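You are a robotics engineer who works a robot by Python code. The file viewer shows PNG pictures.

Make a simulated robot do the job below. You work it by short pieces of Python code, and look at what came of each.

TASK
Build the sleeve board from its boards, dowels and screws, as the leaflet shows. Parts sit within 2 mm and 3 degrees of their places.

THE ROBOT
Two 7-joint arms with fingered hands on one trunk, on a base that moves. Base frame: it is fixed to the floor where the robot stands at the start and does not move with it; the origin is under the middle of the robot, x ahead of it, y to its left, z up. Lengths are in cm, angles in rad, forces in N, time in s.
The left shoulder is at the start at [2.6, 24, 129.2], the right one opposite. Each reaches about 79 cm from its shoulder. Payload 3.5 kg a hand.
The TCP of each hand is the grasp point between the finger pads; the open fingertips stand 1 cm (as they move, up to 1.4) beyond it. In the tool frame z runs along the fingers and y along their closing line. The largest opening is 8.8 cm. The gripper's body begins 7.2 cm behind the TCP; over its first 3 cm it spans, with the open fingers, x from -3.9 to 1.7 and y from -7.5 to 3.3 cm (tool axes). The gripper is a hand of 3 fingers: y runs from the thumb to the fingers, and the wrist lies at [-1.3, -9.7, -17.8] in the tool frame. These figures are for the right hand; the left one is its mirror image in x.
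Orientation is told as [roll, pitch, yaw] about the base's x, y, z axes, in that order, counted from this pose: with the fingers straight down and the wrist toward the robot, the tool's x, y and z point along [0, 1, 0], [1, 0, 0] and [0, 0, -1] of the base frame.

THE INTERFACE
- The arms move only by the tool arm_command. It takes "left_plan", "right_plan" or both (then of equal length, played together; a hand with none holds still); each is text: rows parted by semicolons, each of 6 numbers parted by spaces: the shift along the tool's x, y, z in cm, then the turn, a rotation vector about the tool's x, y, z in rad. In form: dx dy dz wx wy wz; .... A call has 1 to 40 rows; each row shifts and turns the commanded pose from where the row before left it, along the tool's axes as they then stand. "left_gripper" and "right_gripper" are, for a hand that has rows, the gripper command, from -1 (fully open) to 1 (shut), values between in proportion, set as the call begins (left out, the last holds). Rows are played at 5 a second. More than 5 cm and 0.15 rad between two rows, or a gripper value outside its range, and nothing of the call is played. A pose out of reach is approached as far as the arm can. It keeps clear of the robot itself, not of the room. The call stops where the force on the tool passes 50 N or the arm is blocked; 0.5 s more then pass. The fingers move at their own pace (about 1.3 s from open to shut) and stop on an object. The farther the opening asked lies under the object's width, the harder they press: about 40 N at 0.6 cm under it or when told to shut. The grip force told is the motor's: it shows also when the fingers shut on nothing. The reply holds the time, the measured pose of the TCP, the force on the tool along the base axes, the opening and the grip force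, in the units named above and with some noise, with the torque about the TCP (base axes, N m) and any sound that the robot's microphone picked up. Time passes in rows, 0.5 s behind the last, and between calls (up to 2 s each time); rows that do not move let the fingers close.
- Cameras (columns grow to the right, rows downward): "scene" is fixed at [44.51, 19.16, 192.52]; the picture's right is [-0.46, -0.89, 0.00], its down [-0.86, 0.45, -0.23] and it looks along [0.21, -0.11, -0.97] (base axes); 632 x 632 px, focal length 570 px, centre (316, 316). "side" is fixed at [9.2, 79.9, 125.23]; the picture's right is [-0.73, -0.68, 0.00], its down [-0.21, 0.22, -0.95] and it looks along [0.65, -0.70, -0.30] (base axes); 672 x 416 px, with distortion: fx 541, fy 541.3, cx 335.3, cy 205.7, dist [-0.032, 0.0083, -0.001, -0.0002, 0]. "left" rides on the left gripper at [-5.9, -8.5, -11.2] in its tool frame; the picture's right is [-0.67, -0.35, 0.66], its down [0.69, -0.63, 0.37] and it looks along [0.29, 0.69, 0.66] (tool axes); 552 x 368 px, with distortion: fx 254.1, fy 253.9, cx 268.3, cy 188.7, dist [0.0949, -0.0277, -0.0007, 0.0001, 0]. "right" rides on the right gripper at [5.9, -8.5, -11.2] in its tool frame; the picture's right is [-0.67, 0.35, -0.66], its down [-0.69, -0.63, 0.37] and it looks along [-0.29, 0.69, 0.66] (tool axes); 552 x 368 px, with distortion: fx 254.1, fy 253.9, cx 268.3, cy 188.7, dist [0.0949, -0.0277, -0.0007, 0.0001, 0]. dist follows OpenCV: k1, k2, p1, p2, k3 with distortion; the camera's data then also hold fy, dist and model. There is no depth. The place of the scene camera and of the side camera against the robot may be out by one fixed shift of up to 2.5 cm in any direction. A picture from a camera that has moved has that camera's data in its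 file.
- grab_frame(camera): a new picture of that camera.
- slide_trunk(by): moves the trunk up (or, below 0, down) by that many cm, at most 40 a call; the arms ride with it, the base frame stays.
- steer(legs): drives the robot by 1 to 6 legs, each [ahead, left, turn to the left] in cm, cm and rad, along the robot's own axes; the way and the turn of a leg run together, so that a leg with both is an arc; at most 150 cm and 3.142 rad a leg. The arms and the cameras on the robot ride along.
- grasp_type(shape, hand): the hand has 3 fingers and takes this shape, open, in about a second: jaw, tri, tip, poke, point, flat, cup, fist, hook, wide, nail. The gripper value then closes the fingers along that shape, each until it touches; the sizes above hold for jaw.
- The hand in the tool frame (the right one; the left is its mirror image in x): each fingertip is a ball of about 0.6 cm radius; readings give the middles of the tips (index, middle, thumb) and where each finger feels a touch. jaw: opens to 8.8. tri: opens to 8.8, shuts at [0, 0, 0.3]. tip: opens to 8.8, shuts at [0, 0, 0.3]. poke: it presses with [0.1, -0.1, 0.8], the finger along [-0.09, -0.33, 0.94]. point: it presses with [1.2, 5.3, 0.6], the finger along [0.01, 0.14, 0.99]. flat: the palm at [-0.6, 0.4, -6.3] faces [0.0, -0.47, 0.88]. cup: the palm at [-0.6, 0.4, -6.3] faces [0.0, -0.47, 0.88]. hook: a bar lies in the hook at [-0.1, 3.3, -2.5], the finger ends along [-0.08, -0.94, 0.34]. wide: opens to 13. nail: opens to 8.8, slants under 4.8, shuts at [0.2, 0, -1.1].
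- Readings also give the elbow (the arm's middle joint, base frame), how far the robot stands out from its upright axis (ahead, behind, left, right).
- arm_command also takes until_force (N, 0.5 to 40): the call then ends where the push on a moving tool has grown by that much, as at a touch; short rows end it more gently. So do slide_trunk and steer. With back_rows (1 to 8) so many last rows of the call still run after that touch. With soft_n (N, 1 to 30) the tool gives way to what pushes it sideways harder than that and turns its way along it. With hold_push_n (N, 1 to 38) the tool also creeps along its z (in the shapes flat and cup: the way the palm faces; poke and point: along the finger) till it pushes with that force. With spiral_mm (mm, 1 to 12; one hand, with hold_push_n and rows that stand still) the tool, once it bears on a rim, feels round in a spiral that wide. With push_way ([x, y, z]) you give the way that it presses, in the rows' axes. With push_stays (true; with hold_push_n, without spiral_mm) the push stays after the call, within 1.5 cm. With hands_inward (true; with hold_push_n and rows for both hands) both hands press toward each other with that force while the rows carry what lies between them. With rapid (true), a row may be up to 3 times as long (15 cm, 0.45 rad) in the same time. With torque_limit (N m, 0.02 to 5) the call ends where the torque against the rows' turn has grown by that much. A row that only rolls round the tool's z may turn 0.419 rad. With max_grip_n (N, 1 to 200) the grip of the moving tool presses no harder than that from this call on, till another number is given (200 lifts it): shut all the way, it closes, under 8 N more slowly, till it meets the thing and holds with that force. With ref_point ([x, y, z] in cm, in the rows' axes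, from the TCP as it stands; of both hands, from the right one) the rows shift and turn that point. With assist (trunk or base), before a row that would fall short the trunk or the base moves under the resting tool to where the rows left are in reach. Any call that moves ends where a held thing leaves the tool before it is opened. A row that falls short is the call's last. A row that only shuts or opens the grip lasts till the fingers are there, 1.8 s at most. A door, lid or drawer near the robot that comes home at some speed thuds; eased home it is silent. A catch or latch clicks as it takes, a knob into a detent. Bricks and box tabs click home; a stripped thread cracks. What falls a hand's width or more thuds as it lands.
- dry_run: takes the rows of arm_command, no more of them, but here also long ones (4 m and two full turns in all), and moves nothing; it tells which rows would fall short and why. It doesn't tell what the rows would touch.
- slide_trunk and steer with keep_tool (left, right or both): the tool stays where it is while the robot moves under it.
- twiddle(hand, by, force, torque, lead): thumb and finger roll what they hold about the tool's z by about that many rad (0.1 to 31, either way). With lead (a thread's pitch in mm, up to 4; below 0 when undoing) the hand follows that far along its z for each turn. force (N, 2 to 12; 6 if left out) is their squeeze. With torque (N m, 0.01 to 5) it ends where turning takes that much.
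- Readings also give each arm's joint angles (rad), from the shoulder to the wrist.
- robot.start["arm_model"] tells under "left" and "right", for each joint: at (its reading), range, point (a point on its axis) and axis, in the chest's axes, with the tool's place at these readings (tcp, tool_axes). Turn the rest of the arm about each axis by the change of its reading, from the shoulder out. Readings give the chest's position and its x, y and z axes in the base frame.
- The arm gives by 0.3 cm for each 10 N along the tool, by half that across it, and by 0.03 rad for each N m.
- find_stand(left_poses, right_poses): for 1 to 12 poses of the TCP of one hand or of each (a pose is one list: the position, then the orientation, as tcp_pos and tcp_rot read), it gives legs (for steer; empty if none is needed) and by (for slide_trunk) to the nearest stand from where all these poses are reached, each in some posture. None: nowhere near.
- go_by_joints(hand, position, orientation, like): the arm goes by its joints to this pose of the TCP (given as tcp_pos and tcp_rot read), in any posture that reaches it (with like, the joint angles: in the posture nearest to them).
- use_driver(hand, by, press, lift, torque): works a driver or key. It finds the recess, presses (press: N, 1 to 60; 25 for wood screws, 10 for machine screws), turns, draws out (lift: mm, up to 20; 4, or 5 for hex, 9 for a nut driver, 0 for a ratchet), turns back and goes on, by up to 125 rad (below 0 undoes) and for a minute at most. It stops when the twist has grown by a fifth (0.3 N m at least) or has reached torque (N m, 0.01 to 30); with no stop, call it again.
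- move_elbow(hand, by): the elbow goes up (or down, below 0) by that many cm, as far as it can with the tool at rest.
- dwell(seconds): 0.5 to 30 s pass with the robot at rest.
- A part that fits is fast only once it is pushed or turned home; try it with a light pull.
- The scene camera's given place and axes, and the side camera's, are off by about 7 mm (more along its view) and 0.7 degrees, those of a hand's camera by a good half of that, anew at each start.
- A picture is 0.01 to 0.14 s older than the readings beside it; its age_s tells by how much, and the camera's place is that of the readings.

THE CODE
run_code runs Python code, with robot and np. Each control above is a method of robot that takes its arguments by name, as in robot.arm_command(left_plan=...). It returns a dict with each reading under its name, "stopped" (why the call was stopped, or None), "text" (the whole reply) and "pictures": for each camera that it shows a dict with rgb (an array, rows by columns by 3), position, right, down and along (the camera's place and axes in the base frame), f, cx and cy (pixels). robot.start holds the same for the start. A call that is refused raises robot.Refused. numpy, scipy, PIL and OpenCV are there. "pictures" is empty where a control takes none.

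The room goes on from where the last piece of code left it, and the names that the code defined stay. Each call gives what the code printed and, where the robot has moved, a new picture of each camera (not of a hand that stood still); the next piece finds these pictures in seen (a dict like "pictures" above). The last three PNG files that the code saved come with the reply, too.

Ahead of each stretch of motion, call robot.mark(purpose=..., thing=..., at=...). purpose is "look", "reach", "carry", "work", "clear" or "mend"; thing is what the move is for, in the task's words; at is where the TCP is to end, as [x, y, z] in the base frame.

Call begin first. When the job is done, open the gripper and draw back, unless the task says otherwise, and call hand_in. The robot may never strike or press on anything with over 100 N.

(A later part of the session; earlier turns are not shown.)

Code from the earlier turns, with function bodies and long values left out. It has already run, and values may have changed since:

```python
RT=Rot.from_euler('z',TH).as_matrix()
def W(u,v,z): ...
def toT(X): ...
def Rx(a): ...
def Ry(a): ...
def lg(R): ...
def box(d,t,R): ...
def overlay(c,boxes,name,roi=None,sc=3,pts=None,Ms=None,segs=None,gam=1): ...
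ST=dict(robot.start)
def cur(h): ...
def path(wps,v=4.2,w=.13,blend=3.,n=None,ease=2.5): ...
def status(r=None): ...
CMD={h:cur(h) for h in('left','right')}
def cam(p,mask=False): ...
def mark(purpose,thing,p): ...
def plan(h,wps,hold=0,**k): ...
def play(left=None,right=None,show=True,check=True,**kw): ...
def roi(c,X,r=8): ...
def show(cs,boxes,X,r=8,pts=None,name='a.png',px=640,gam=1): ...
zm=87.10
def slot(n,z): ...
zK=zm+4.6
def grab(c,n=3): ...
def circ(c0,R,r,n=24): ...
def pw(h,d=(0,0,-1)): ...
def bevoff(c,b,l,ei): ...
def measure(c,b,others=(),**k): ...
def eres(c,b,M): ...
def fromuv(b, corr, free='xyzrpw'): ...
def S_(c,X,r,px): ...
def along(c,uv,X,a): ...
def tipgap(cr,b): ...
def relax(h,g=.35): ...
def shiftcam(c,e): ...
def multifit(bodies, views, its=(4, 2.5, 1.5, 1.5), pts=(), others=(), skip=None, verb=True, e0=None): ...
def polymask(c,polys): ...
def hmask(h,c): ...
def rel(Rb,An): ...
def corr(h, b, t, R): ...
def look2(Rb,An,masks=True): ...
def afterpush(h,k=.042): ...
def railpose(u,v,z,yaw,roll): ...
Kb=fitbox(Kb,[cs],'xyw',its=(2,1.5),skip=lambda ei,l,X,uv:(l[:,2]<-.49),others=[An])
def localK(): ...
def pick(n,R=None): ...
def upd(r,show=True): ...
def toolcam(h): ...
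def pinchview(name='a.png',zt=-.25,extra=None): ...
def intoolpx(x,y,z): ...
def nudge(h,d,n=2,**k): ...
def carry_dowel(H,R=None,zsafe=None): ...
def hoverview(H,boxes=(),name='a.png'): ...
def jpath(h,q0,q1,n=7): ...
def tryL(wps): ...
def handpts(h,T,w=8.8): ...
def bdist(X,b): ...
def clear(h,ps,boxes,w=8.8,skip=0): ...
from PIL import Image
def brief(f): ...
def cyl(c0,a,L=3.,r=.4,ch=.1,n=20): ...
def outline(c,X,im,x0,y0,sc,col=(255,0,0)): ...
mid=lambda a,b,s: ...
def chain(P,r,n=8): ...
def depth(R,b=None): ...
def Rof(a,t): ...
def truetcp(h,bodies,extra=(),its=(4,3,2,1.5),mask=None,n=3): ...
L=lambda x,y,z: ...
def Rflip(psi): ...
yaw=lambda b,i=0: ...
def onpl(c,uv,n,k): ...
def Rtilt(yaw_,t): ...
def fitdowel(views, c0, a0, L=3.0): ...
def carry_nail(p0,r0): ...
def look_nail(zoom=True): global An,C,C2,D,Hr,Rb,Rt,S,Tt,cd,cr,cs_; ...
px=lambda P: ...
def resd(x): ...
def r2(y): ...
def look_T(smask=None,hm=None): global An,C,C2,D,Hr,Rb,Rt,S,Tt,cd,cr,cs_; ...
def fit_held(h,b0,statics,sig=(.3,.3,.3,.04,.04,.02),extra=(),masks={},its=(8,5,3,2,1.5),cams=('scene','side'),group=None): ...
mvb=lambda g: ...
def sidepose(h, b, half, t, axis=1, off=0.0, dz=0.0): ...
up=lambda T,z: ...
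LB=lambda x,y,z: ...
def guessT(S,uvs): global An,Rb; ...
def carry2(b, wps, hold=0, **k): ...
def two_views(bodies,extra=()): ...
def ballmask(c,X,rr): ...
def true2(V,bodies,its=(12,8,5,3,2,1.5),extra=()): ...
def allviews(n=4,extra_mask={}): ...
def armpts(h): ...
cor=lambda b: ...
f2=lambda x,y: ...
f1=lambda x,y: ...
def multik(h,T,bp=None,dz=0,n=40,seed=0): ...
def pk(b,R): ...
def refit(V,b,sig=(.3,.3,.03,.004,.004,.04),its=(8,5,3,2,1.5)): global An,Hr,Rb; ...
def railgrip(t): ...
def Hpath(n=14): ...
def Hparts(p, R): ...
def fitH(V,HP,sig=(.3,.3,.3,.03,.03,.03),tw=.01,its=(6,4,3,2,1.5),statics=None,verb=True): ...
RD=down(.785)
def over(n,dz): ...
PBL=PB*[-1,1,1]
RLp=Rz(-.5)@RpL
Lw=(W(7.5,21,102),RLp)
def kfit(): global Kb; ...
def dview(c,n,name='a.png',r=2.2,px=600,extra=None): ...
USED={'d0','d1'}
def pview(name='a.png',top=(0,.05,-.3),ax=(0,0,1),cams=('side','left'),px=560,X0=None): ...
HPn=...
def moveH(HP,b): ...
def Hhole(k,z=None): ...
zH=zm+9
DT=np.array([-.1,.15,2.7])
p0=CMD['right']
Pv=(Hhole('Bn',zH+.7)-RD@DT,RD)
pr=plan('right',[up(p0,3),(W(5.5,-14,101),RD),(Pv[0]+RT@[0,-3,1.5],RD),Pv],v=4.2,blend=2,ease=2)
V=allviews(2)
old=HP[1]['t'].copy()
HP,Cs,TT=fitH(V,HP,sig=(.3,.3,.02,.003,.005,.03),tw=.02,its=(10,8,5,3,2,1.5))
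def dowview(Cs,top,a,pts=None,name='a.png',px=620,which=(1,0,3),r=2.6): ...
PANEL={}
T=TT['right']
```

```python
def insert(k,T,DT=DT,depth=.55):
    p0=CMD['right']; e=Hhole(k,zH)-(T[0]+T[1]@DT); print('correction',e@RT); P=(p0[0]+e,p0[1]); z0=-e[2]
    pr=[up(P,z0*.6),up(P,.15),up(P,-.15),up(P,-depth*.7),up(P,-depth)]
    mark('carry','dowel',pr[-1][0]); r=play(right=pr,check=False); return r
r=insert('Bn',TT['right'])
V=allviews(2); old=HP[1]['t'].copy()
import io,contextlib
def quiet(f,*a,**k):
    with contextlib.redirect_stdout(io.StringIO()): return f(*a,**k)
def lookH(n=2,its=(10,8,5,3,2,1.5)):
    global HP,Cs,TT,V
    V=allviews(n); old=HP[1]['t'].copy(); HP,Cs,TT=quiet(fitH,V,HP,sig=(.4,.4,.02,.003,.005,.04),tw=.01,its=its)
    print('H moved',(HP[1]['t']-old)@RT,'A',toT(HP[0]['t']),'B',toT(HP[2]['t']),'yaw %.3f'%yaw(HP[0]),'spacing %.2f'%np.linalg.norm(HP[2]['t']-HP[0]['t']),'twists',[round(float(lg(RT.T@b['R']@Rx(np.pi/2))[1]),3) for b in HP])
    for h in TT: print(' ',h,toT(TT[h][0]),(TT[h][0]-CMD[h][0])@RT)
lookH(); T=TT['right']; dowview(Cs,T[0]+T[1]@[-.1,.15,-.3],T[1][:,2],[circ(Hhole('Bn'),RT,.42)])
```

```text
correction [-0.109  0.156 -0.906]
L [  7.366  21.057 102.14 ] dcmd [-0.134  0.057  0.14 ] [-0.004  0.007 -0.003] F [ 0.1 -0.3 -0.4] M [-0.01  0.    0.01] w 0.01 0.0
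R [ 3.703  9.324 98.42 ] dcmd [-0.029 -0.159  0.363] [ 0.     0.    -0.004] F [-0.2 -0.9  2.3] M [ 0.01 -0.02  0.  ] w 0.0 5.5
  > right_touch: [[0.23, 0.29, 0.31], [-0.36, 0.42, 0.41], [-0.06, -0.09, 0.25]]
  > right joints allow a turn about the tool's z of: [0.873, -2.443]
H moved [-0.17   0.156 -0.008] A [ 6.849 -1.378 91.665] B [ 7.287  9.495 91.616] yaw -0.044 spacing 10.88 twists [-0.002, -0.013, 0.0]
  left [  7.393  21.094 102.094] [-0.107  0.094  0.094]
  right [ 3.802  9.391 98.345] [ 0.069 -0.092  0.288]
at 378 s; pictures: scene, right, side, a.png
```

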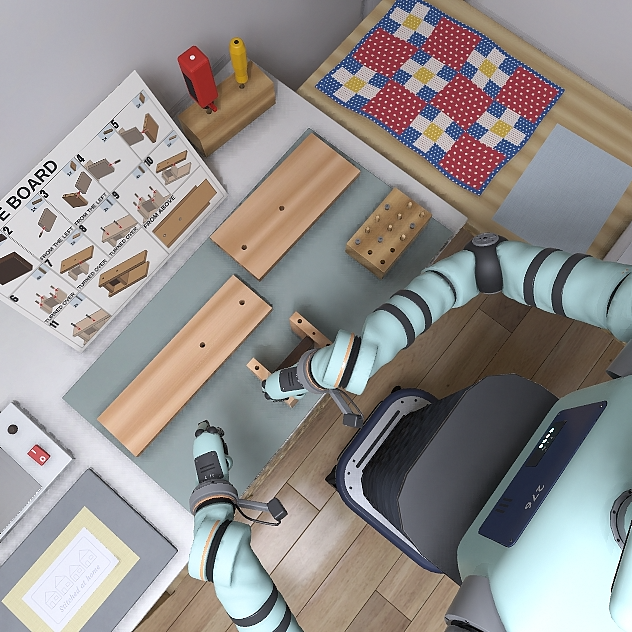

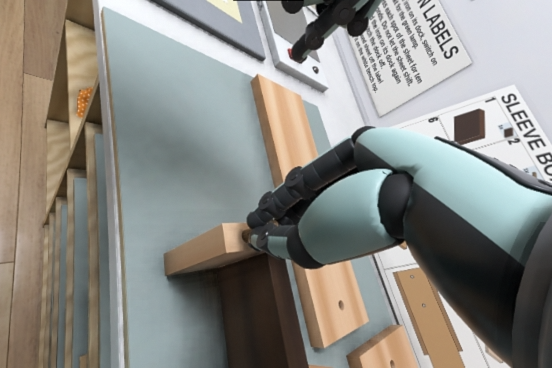

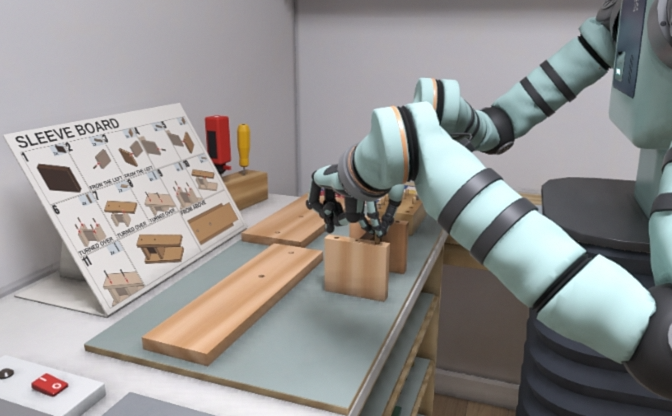

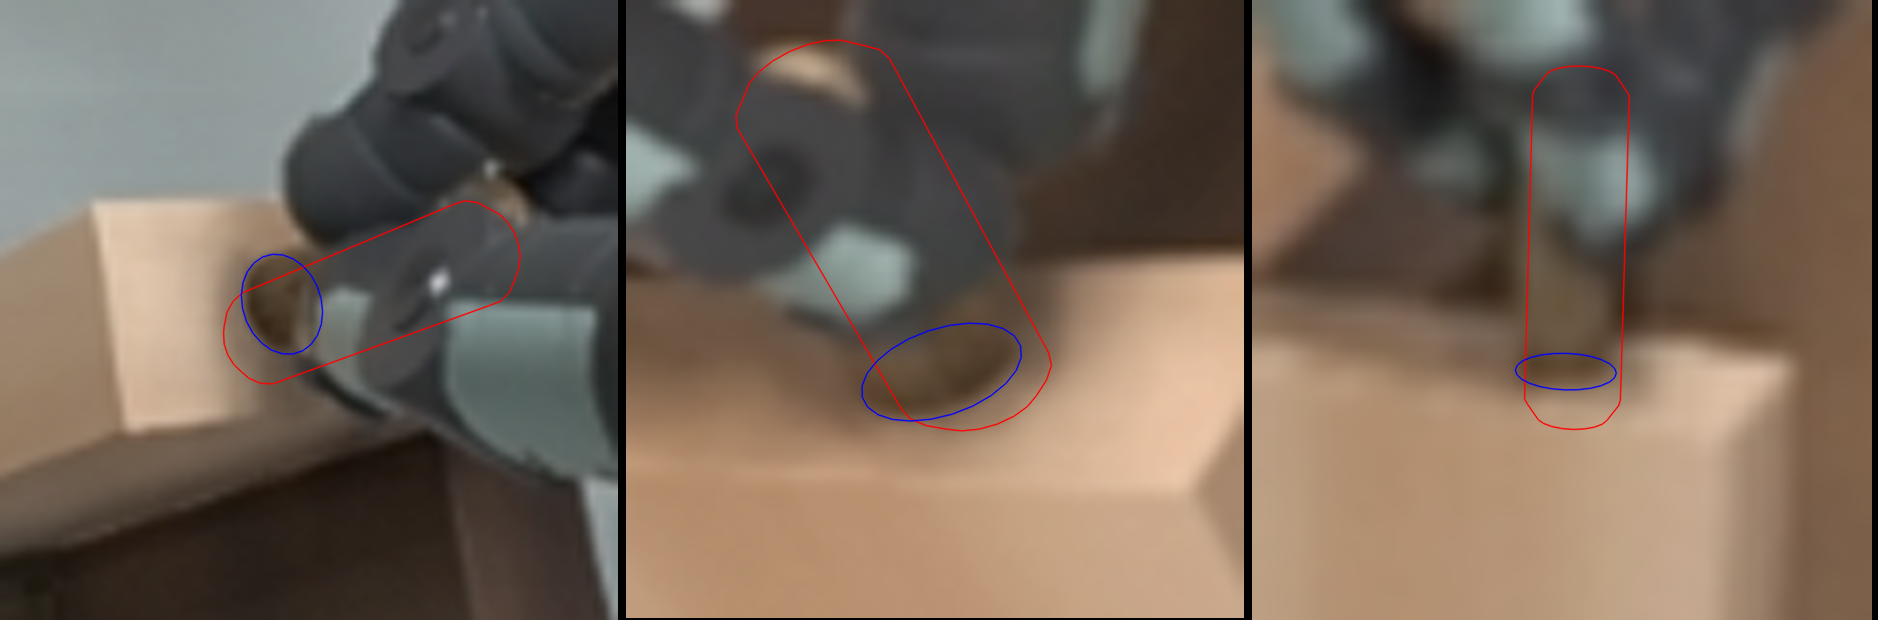

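```python
USED.add('d2')
def pokepose(k,h,R=None): R=RLp if R is None else R; return Hhole(k,zH+h+.6)-R@PBL,R
def leave(k,nxt,R=None):
    p0=CMD['right']; Po=over(nxt,2.3) if isinstance(nxt,str) else nxt
    pr=[p0]+path([p0,up(p0,3),(Po[0]+RT@[0,5,4],Po[1]),Po],v=4.2,blend=2,ease=2)
    Pk=pokepose(k,2.62+.7,R); pl=[CMD['left']]*3+path([CMD['left'],up(Pk,1.5),Pk],v=3.2,blend=1.5)
    mark('reach','dowel',Pk[0]); return play(left=pl,right=pr,right_gripper=1-2*1.7/8.8,show=False)
for h in TT: CMD[h]=(CMD[h][0]+.7*(TT[h][0]-CMD[h][0]-([0,0,.1] if h=='right' else 0)),CMD[h][1])
r=leave('Bn','d3'); status(r); lookH()
def pokeview(k,h):
    T=TT['left']; b=T[0]+T[1]@PBL; print('ball - hole',(b-Hhole(k,zH))@RT)
    dowview(Cs,Hhole(k,zH+h),np.array([0,0,-1.]),[circ(Hhole(k),RT,.42),np.concatenate([circ(b,R_,.6) for R_ in(RT,RT@Rx(1.57),RT@Ry(1.57),RT@Ry(.8),RT@Rx(.8),RT@Ry(-.8),RT@Rx(-.8))])],which=(0,2,3),r=3.6)
pokeview('Bn',2.62)
```

```text
L [  3.597   9.891 100.48 ] dcmd [-0.166 -0.032  0.231] [-0.002  0.008 -0.002] F [ 0.5 -0.6 -0.7] M [ 0.01 -0.02  0.01] w 0.01 0.0
R [  5.799 -26.665  95.04 ] dcmd [-0.163  0.081 -0.123] [ 0.002  0.002 -0.004] F [-0.5  0.   0.8] M [ 0.    0.01 -0.02] w 1.64 0.2
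  > left joints allow a turn about the tool's z of: [4.887, -0.698]
  > right joints allow a turn about the tool's z of: [2.269, -4.363]
H moved [0.026 0.001 0.001] A [ 6.829 -1.42  91.643] B [ 7.323  9.474 91.617] yaw -0.043 spacing 10.90 twists [0.003, -0.01, 0.002]
  left [  3.74    9.873 100.323] [-0.023 -0.05   0.074]
  right [  5.914 -26.511  95.148] [-0.049  0.235 -0.016]
ball - hole [-0.07  -0.037  3.992]
at 382 s; pictures: scene, right, left, side, a.png
```

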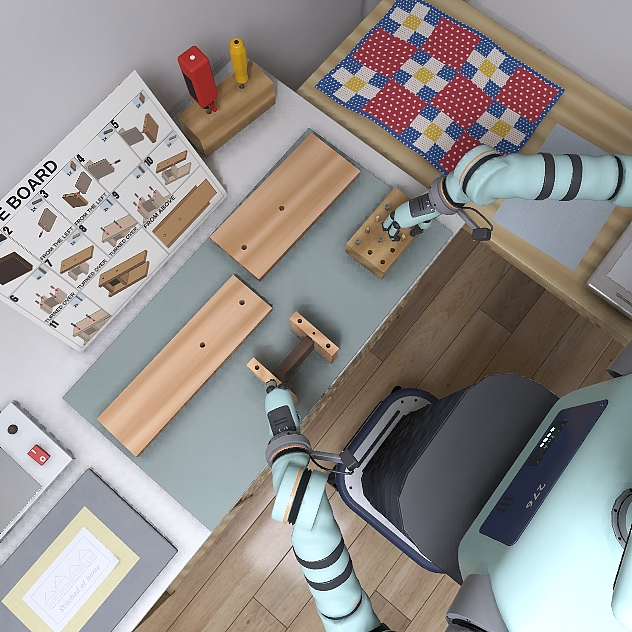

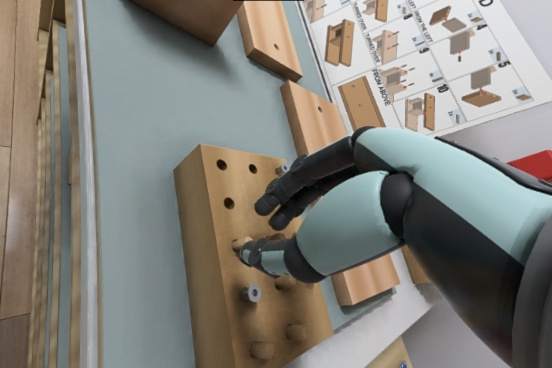

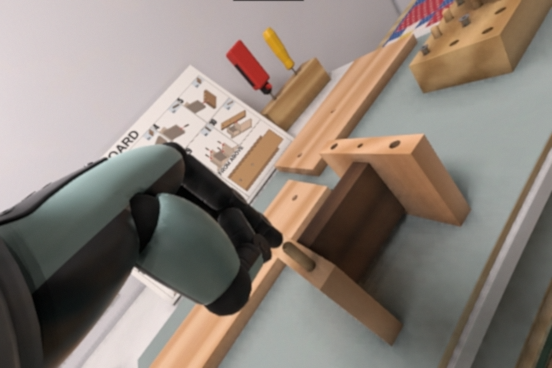

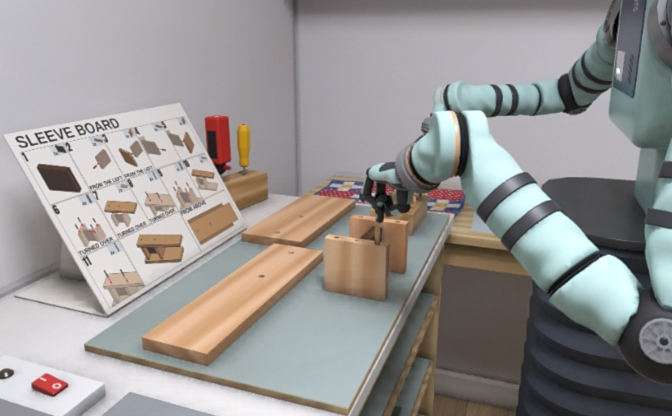

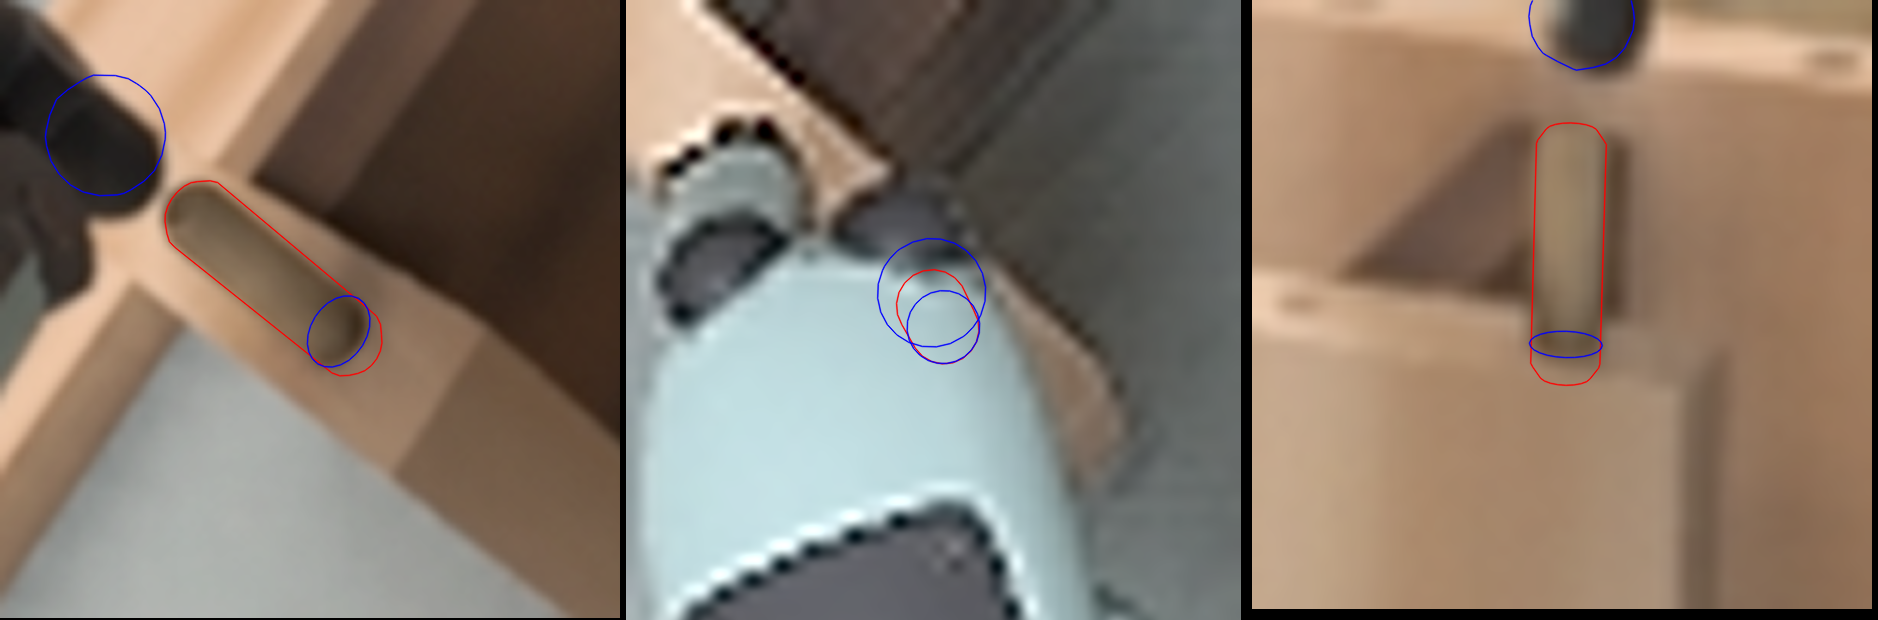

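```python
PBL=np.array([-.15,.17,.33])
def poke(k,n=9,F=38):
    T=TT['left']; e=Hhole(k,zH)-(T[0]+T[1]@PBL); e[2]=0; p0=CMD['left']; P=(p0[0]+e,p0[1])
    mark('work','dowel',np.r_[P[0][:2],zH+1.05+.6+.25])
    r=play(left=[P]*n,hold_push_n=F,push_way=pw('left'),check=False); print(ST.get('left_mean force'),ST['left_fingertips'][0]); return r
r=poke('Bn'); lookH()
T=TT['left']; print('ball above post',(T[0]+T[1]@np.array(ST['left_fingertips'][0]))[2]-zH); pokeview('Bn',1.05)
```

```text
L [ 3.333  9.808 98.09 ] dcmd [-0.577 -0.135 -2.159] [-0.014 -0.013 -0.004] F [-3.   3.  33.2] M [-0.12 -0.21  0.  ] w 0.01 0.1
R [  5.4   -26.506  95.35 ] dcmd [-0.563  0.241  0.187] [ 0.002 -0.004 -0.005] F [ 0.5 -0.2  0.4] M [ 0.01  0.01 -0.01] w 1.64 0.0
  > left_touch: [[-0.08, 0.58, 0.75], -, -]
  > left joints allow a turn about the tool's z of: [5.934, -0.524]
[-1.53, 1.52, 21.69] [-0.06, 0.29, 0.34]
H moved [-0.003  0.003 -0.022] A [ 6.848 -1.422 91.611] B [ 7.325  9.467 91.61 ] yaw -0.041 spacing 10.90 twists [0.002, -0.006, 0.002]
  left [ 3.416  9.892 98.08 ] [-0.495 -0.051 -2.169]
  right [  5.544 -26.484  95.31 ] [-0.419  0.262  0.147]
ball above post 1.7554432536892364
ball - hole [-0.468  0.021  1.732]
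at 385 s; pictures: scene, right, left, side, a.png
```

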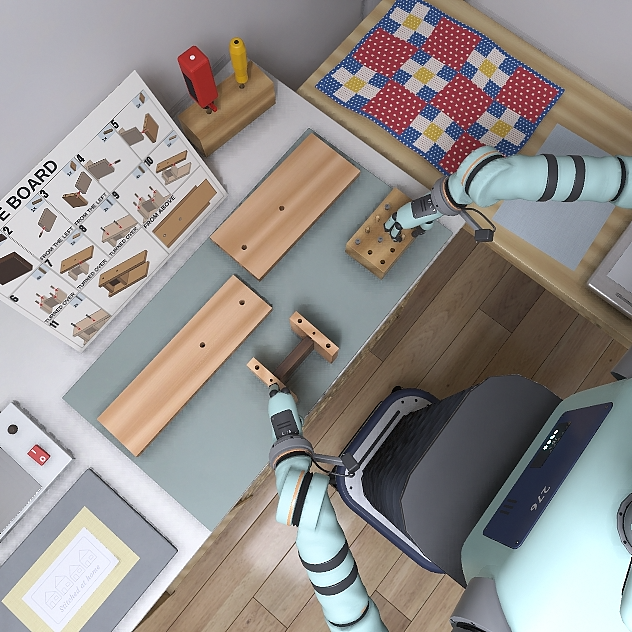

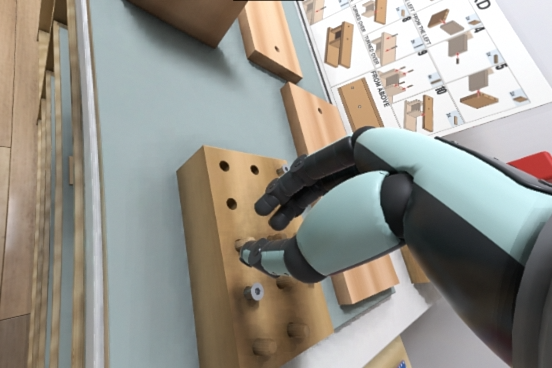

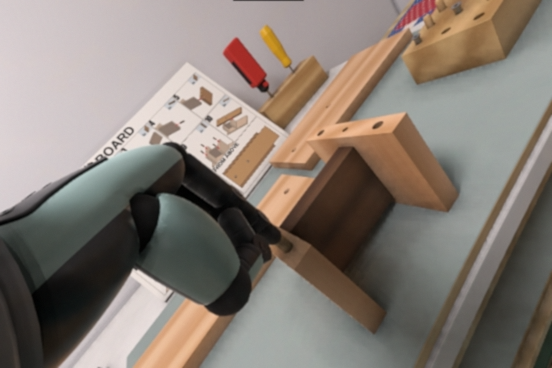

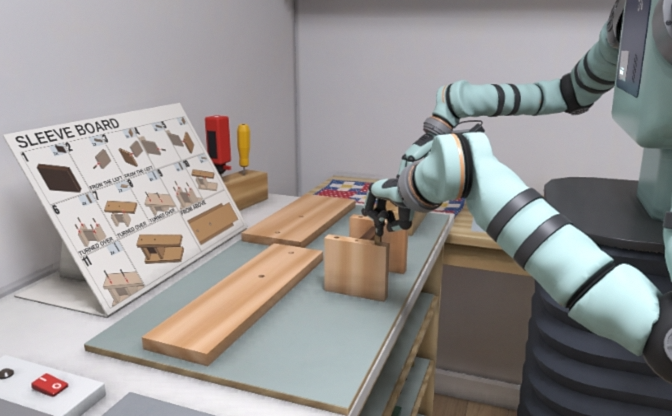

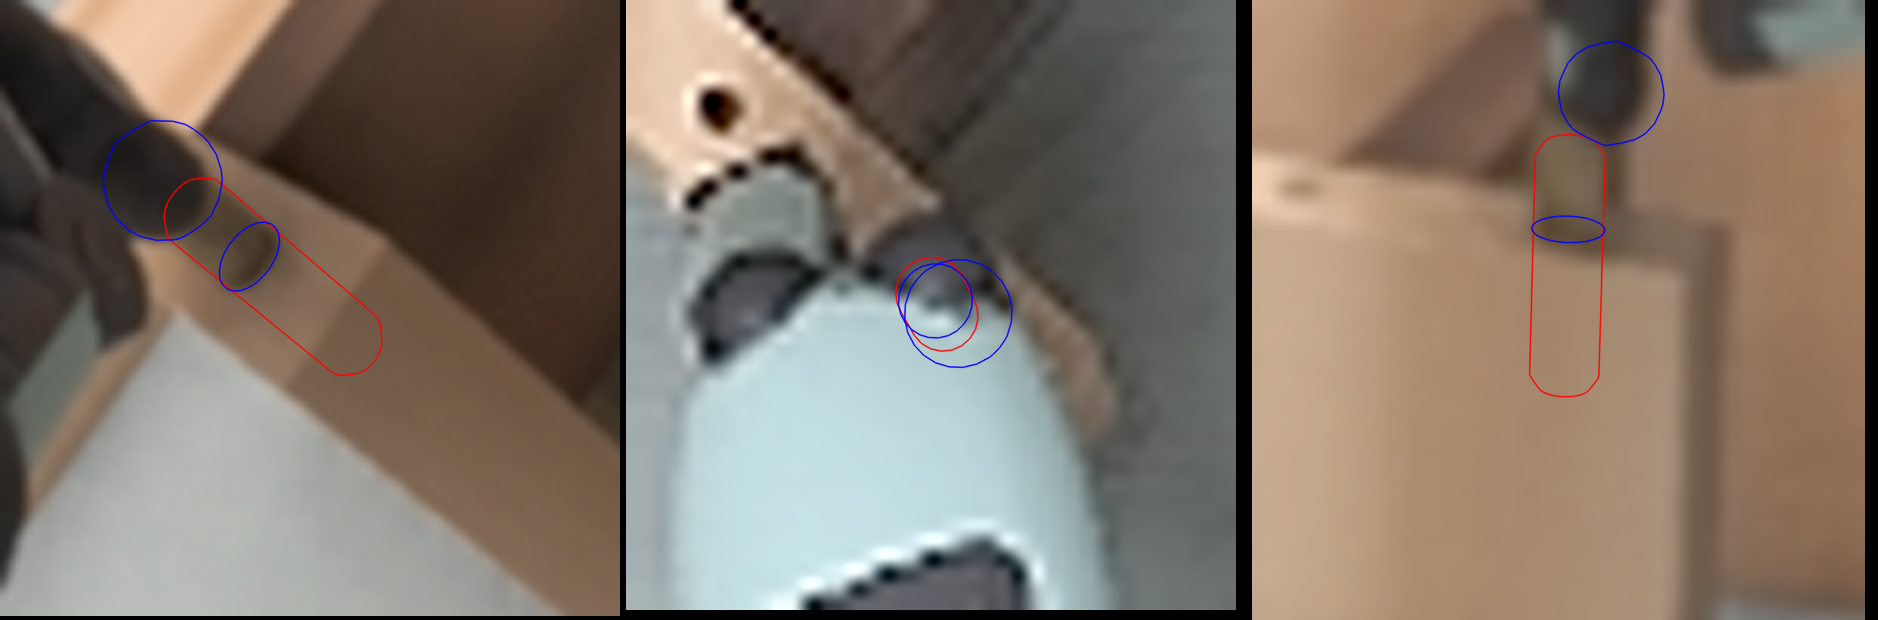

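```python
p0=CMD['left']; r=play(left=[(p0[0]+RT@[.2,-.05,0],p0[1])]*4,hold_push_n=38,push_way=pw('left'),check=False); print(ST.get('left_mean force'),ST['left_fingertips'][0]); lookH()
T=TT['left']; print('ball above post',(T[0]+T[1]@np.array(ST['left_fingertips'][0]))[2]-zH); pokeview('Bn',1.05)
```

```text
L [ 3.464  9.578 97.99 ] dcmd [-0.646 -0.314 -2.259] [-0.013 -0.011 -0.004] F [-2.2  1.8 35.3] M [-0.08 -0.18 -0.03] w 0.01 0.0
R [  5.542 -26.708  95.33 ] dcmd [-0.421  0.039  0.167] [ 0.004 -0.002 -0.005] F [-0.1 -0.5 -0.2] M [ 0.   -0.04 -0.01] w 1.64 0.0
  > left_touch: [[0.04, 0.17, 0.68], -, -]
  > left joints allow a turn about the tool's z of: [5.934, -0.524]
[-2.12, 0.92, 35.74] [-0.13, 0.08, 0.22]
H moved [0.134 0.063 0.056] A [ 7.028 -1.377 91.599] B [ 7.311  9.528 91.599] yaw -0.022 spacing 10.91 twists [0.0, 0.011, 0.0]
  left [ 3.74   9.685 97.852] [-0.37  -0.207 -2.397]
  right [  5.611 -26.561  95.282] [-0.352  0.185  0.119]
ball above post 1.5730461437150893
ball - hole [-0.121 -0.189  1.503]
at 386 s; pictures: scene, left, side, a.png
```

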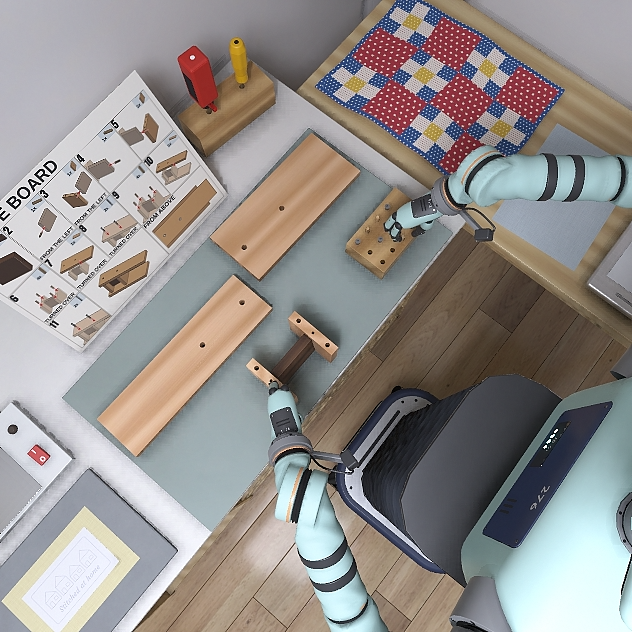

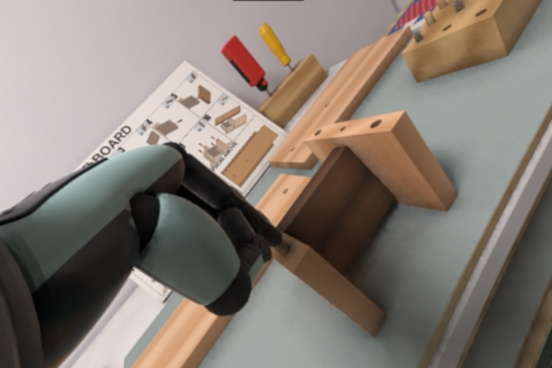

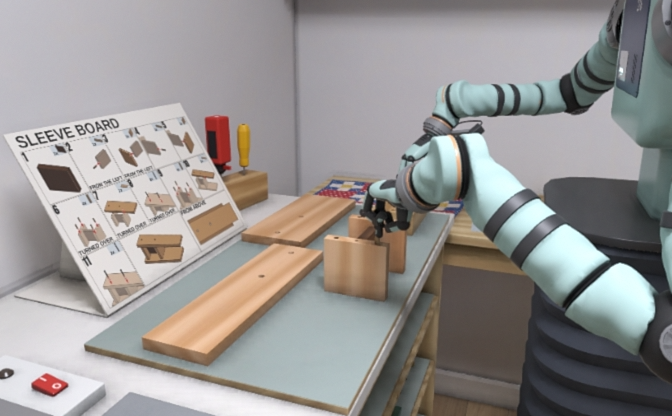

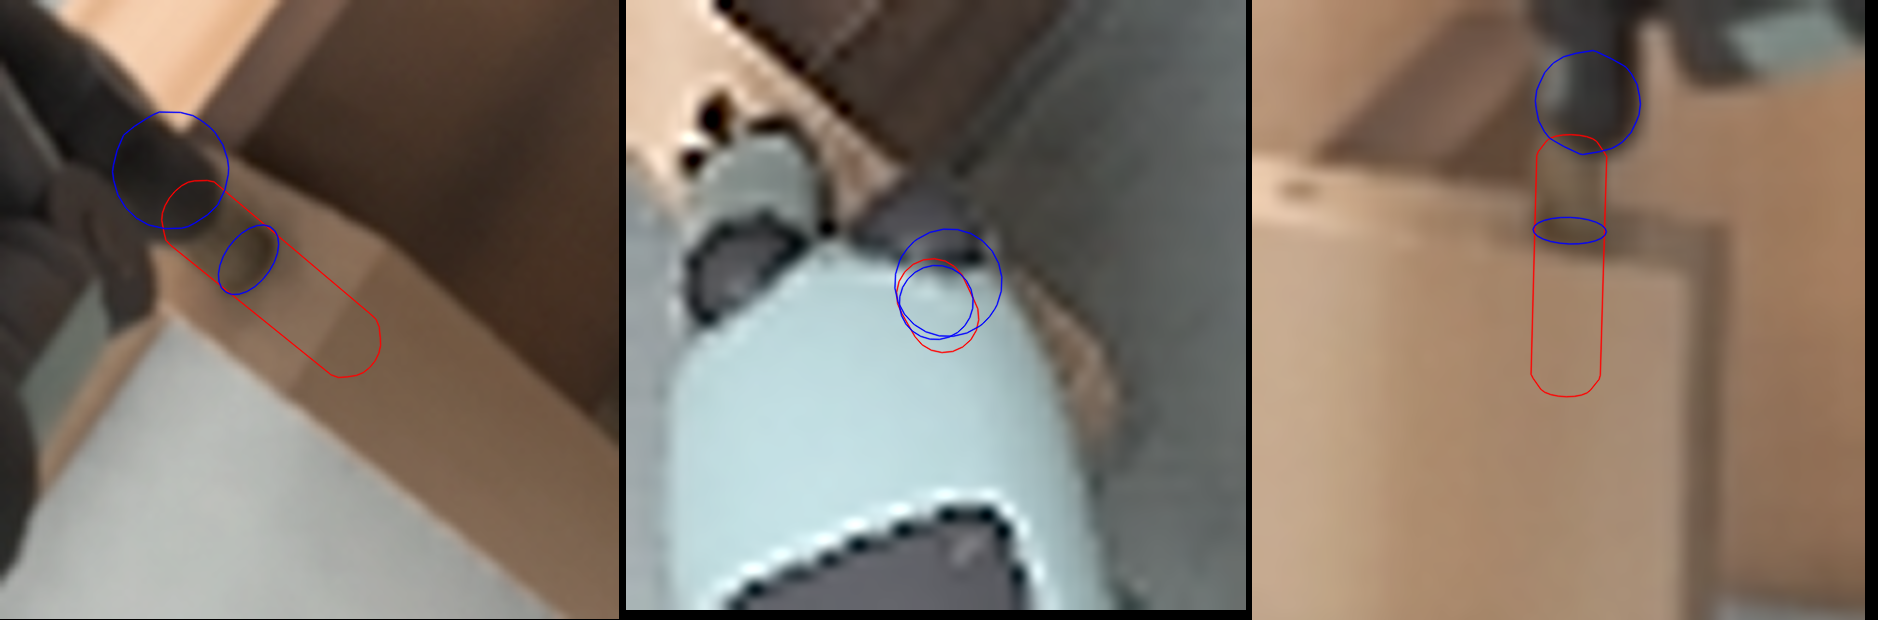

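```python
def fetch(n,lw=None):
    p0=CMD['right']; Pd=over(n,0); l0=CMD['left']; lw=lw or Lw
    pl=path([l0,up(l0,4.5),lw],v=3.5,blend=1.5,ease=2)
    pr=[p0]*2+path([p0,up(Pd,1.5),Pd],v=.8,blend=.5,ease=1.5)
    mark('reach','dowel',Pd[0]); r=play(left=pl,right=pr,check=False,show=False)
    if r.get('stopped'): status(r)
    global Cs,TT
    Cs,TT=quiet(kfit); d=(slot(n,zK+1.35)-TT['right'][0])@TT['right'][1]; print('K',toT(Kb['t']),'dowel in tool',d,'F',ST['right_contact_force'],'L',(TT['left'][0]-CMD['left'][0])@RT)
    dview(Cs[1],n,r=2.5,px=600); return d
afterpush('left'); CMD['right']=(CMD['right'][0]+RT@[-.04,.19,-.01],CMD['right'][1])
Lw=(W(8,20,102),RLp)
d=fetch('d3')
```

```text
K [  9.038 -26.696  89.419] dowel in tool [ 0.076  0.137 -0.228] F [-0.4, 0.3, 0.1] L [ 0.23  -0.041 -0.322]
at 389 s; pictures: scene, right, left, side, a.png
```

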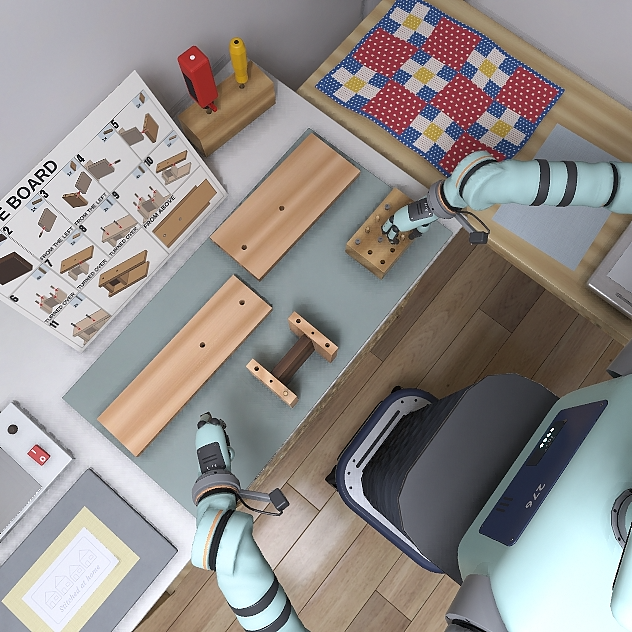

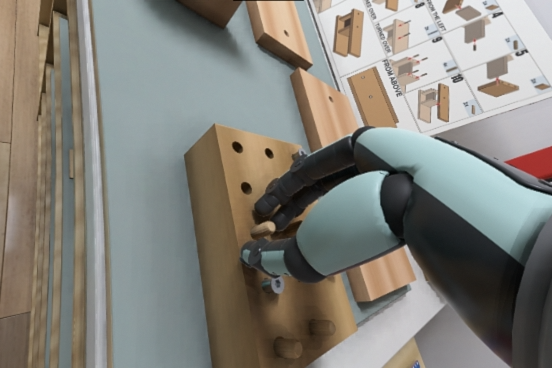

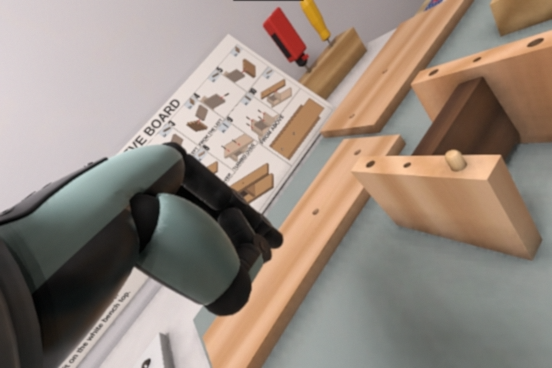

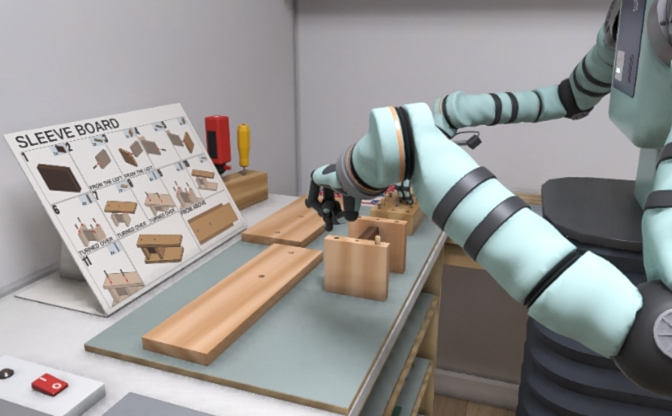

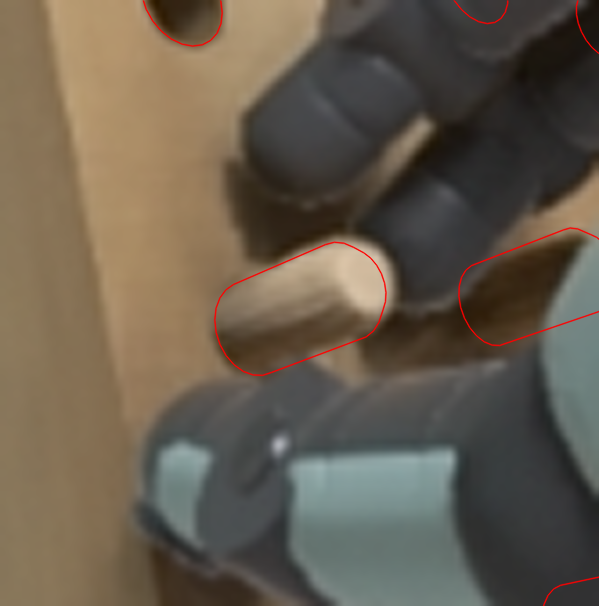

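```python
def take(n,k,d):
    for h in TT: CMD[h]=(CMD[h][0]+.8*(TT[h][0]-CMD[h][0]),CMD[h][1])
    p0=CMD['right']; P=(p0[0]+p0[1]@(d-[-.02,.08,-.3]),p0[1]); Pv=(Hhole(k,zH+.7)-RD@DT+RT@[-.08,.12,-.15],RD)
    pr=[P]*6+[up(P,.5),up(P,1.6)]+path([up(P,1.6),up(P,4),((P[0]+Pv[0])/2*[1,1,0]+[0,0,101.5],RD),(Pv[0]+RT@[0,-2.5,1.5],RD),Pv],v=4.2,blend=2,ease=1.5)
    mark('carry','dowel',Pv[0]); r=play(right=pr,right_gripper=1,max_grip_n=5,check=False,show=False); USED.add(n)
    print(r.get('stopped'),ST['right_fingertips'],ST.get('right_touch'),ST['clock']); lookH(its=(14,10,8,5,3,2,1.5))
    T=TT['right']; dowview(Cs,T[0]+T[1]@[-.1,.15,-.3],T[1][:,2],[circ(Hhole(k),RT,.42)])
take('d3','Bf',d)
```

```text
None [[0.75, 0.54, 0.28], [-0.71, 0.59, 0.33], [0.0, -0.52, 0.17]] [[0.32, 0.36, 0.31], [-0.34, 0.56, 0.18], [0.04, -0.09, 0.29]] 393.6
H moved [ 0.051 -0.053  0.035] A [ 8.068 -1.377 91.627] B [ 6.175  9.365 91.611] yaw 0.178 spacing 10.91 twists [-0.003, 0.041, -0.001]
  left [  7.993  20.144 101.82 ] [-0.191  0.176  0.078]
  right [10.465  9.509 99.08 ] [ 0.111 -0.002 -0.284]
at 394 s; pictures: scene, right, side, a.png
```

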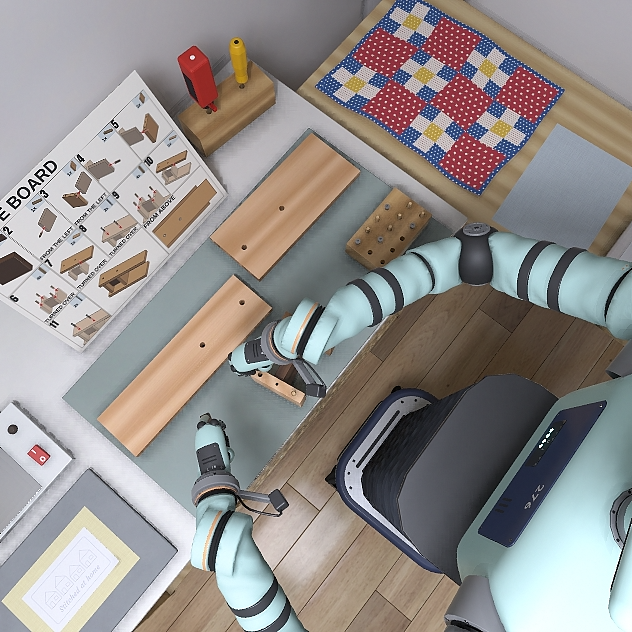

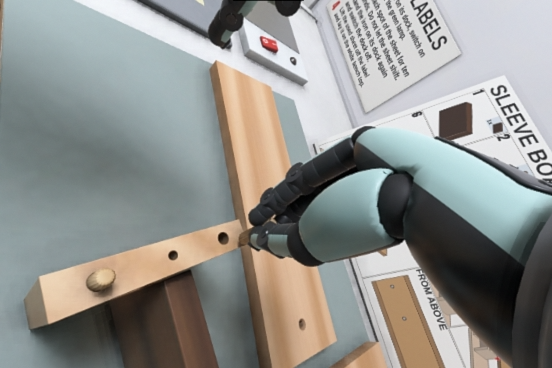

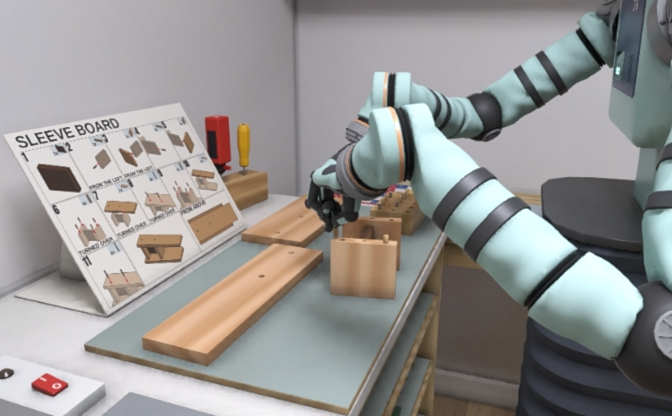

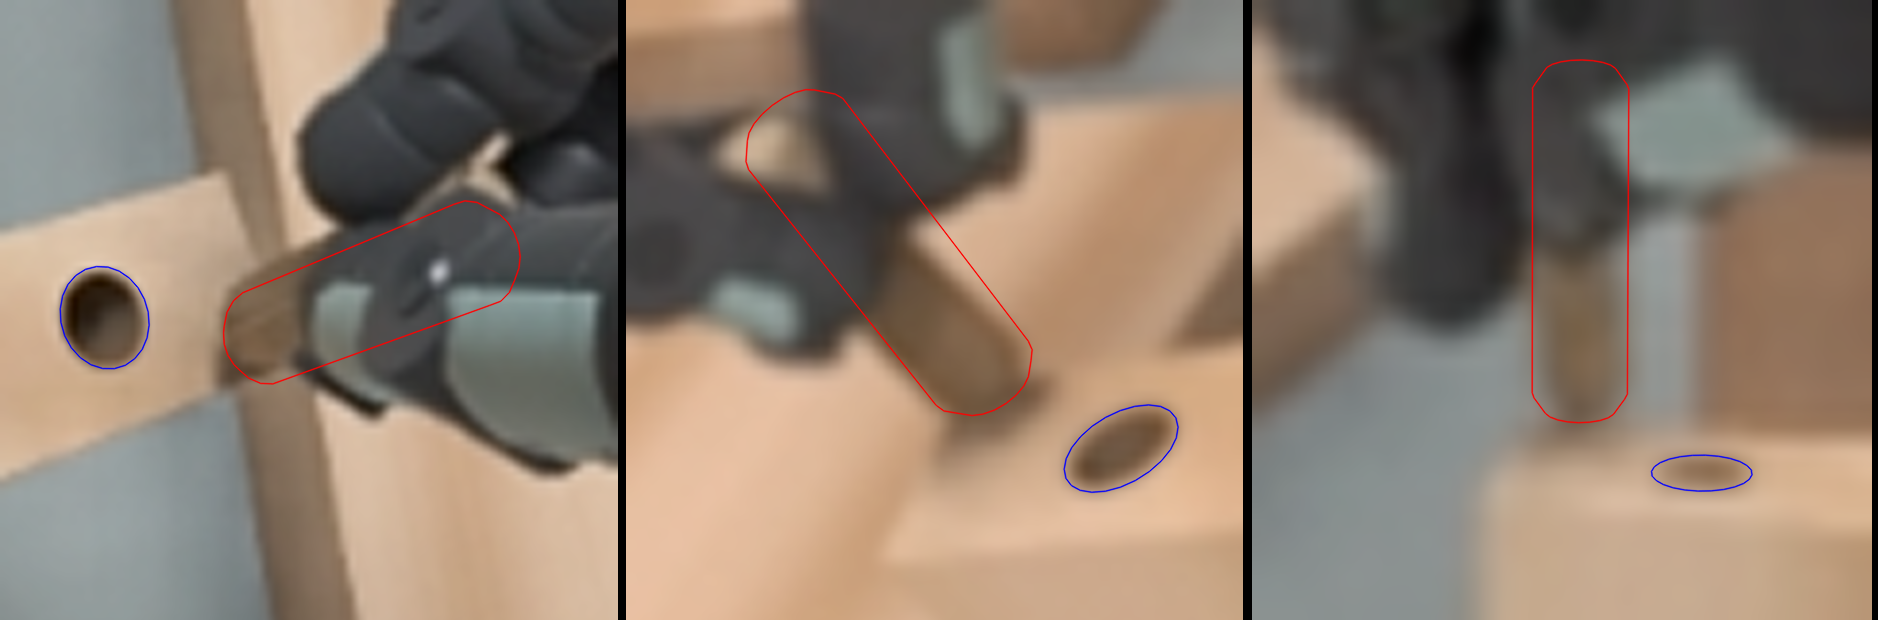

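```python
def insert(k,T,DT=DT,depth=.5):
    p0=CMD['right']; e=Hhole(k,zH)-(T[0]+T[1]@DT); print('correction',e@RT); P=(p0[0]+e,p0[1]); z0=-e[2]; L=np.linalg.norm(e[:2])
    pr=([(P[0]-e*[.4,.4,0]+[0,0,max(z0,.4)],P[1])] if L>.5 else [])+[up(P,max(z0*.6,.35)),up(P,.2),up(P,-.1),up(P,-depth)]
    mark('carry','dowel',pr[-1][0]); r=play(right=pr,check=False,show=False); print(r.get('stopped'),ST['right_contact_force'])
    lookH(); T=TT['right']; dowview(Cs,T[0]+T[1]@(DT-[0,0,3]),T[1][:,2],[circ(Hhole(k),RT,.42)])
insert('Bf',TT['right'],np.array([-.06,.19,2.68]))
```

```text
correction [-1.224  0.329 -0.286]
None [-0.1, 0.5, -0.1]
H moved [-0.008  0.046  0.009] A [ 8.059 -1.378 91.633] B [ 6.175  9.348 91.609] yaw 0.178 spacing 10.89 twists [-0.003, 0.061, -0.001]
  left [  7.997  20.127 101.815] [-0.186  0.16   0.072]
  right [ 9.156  9.745 98.528] [ 0.027 -0.095 -0.049]
at 395 s; pictures: scene, right, side, a.png
```

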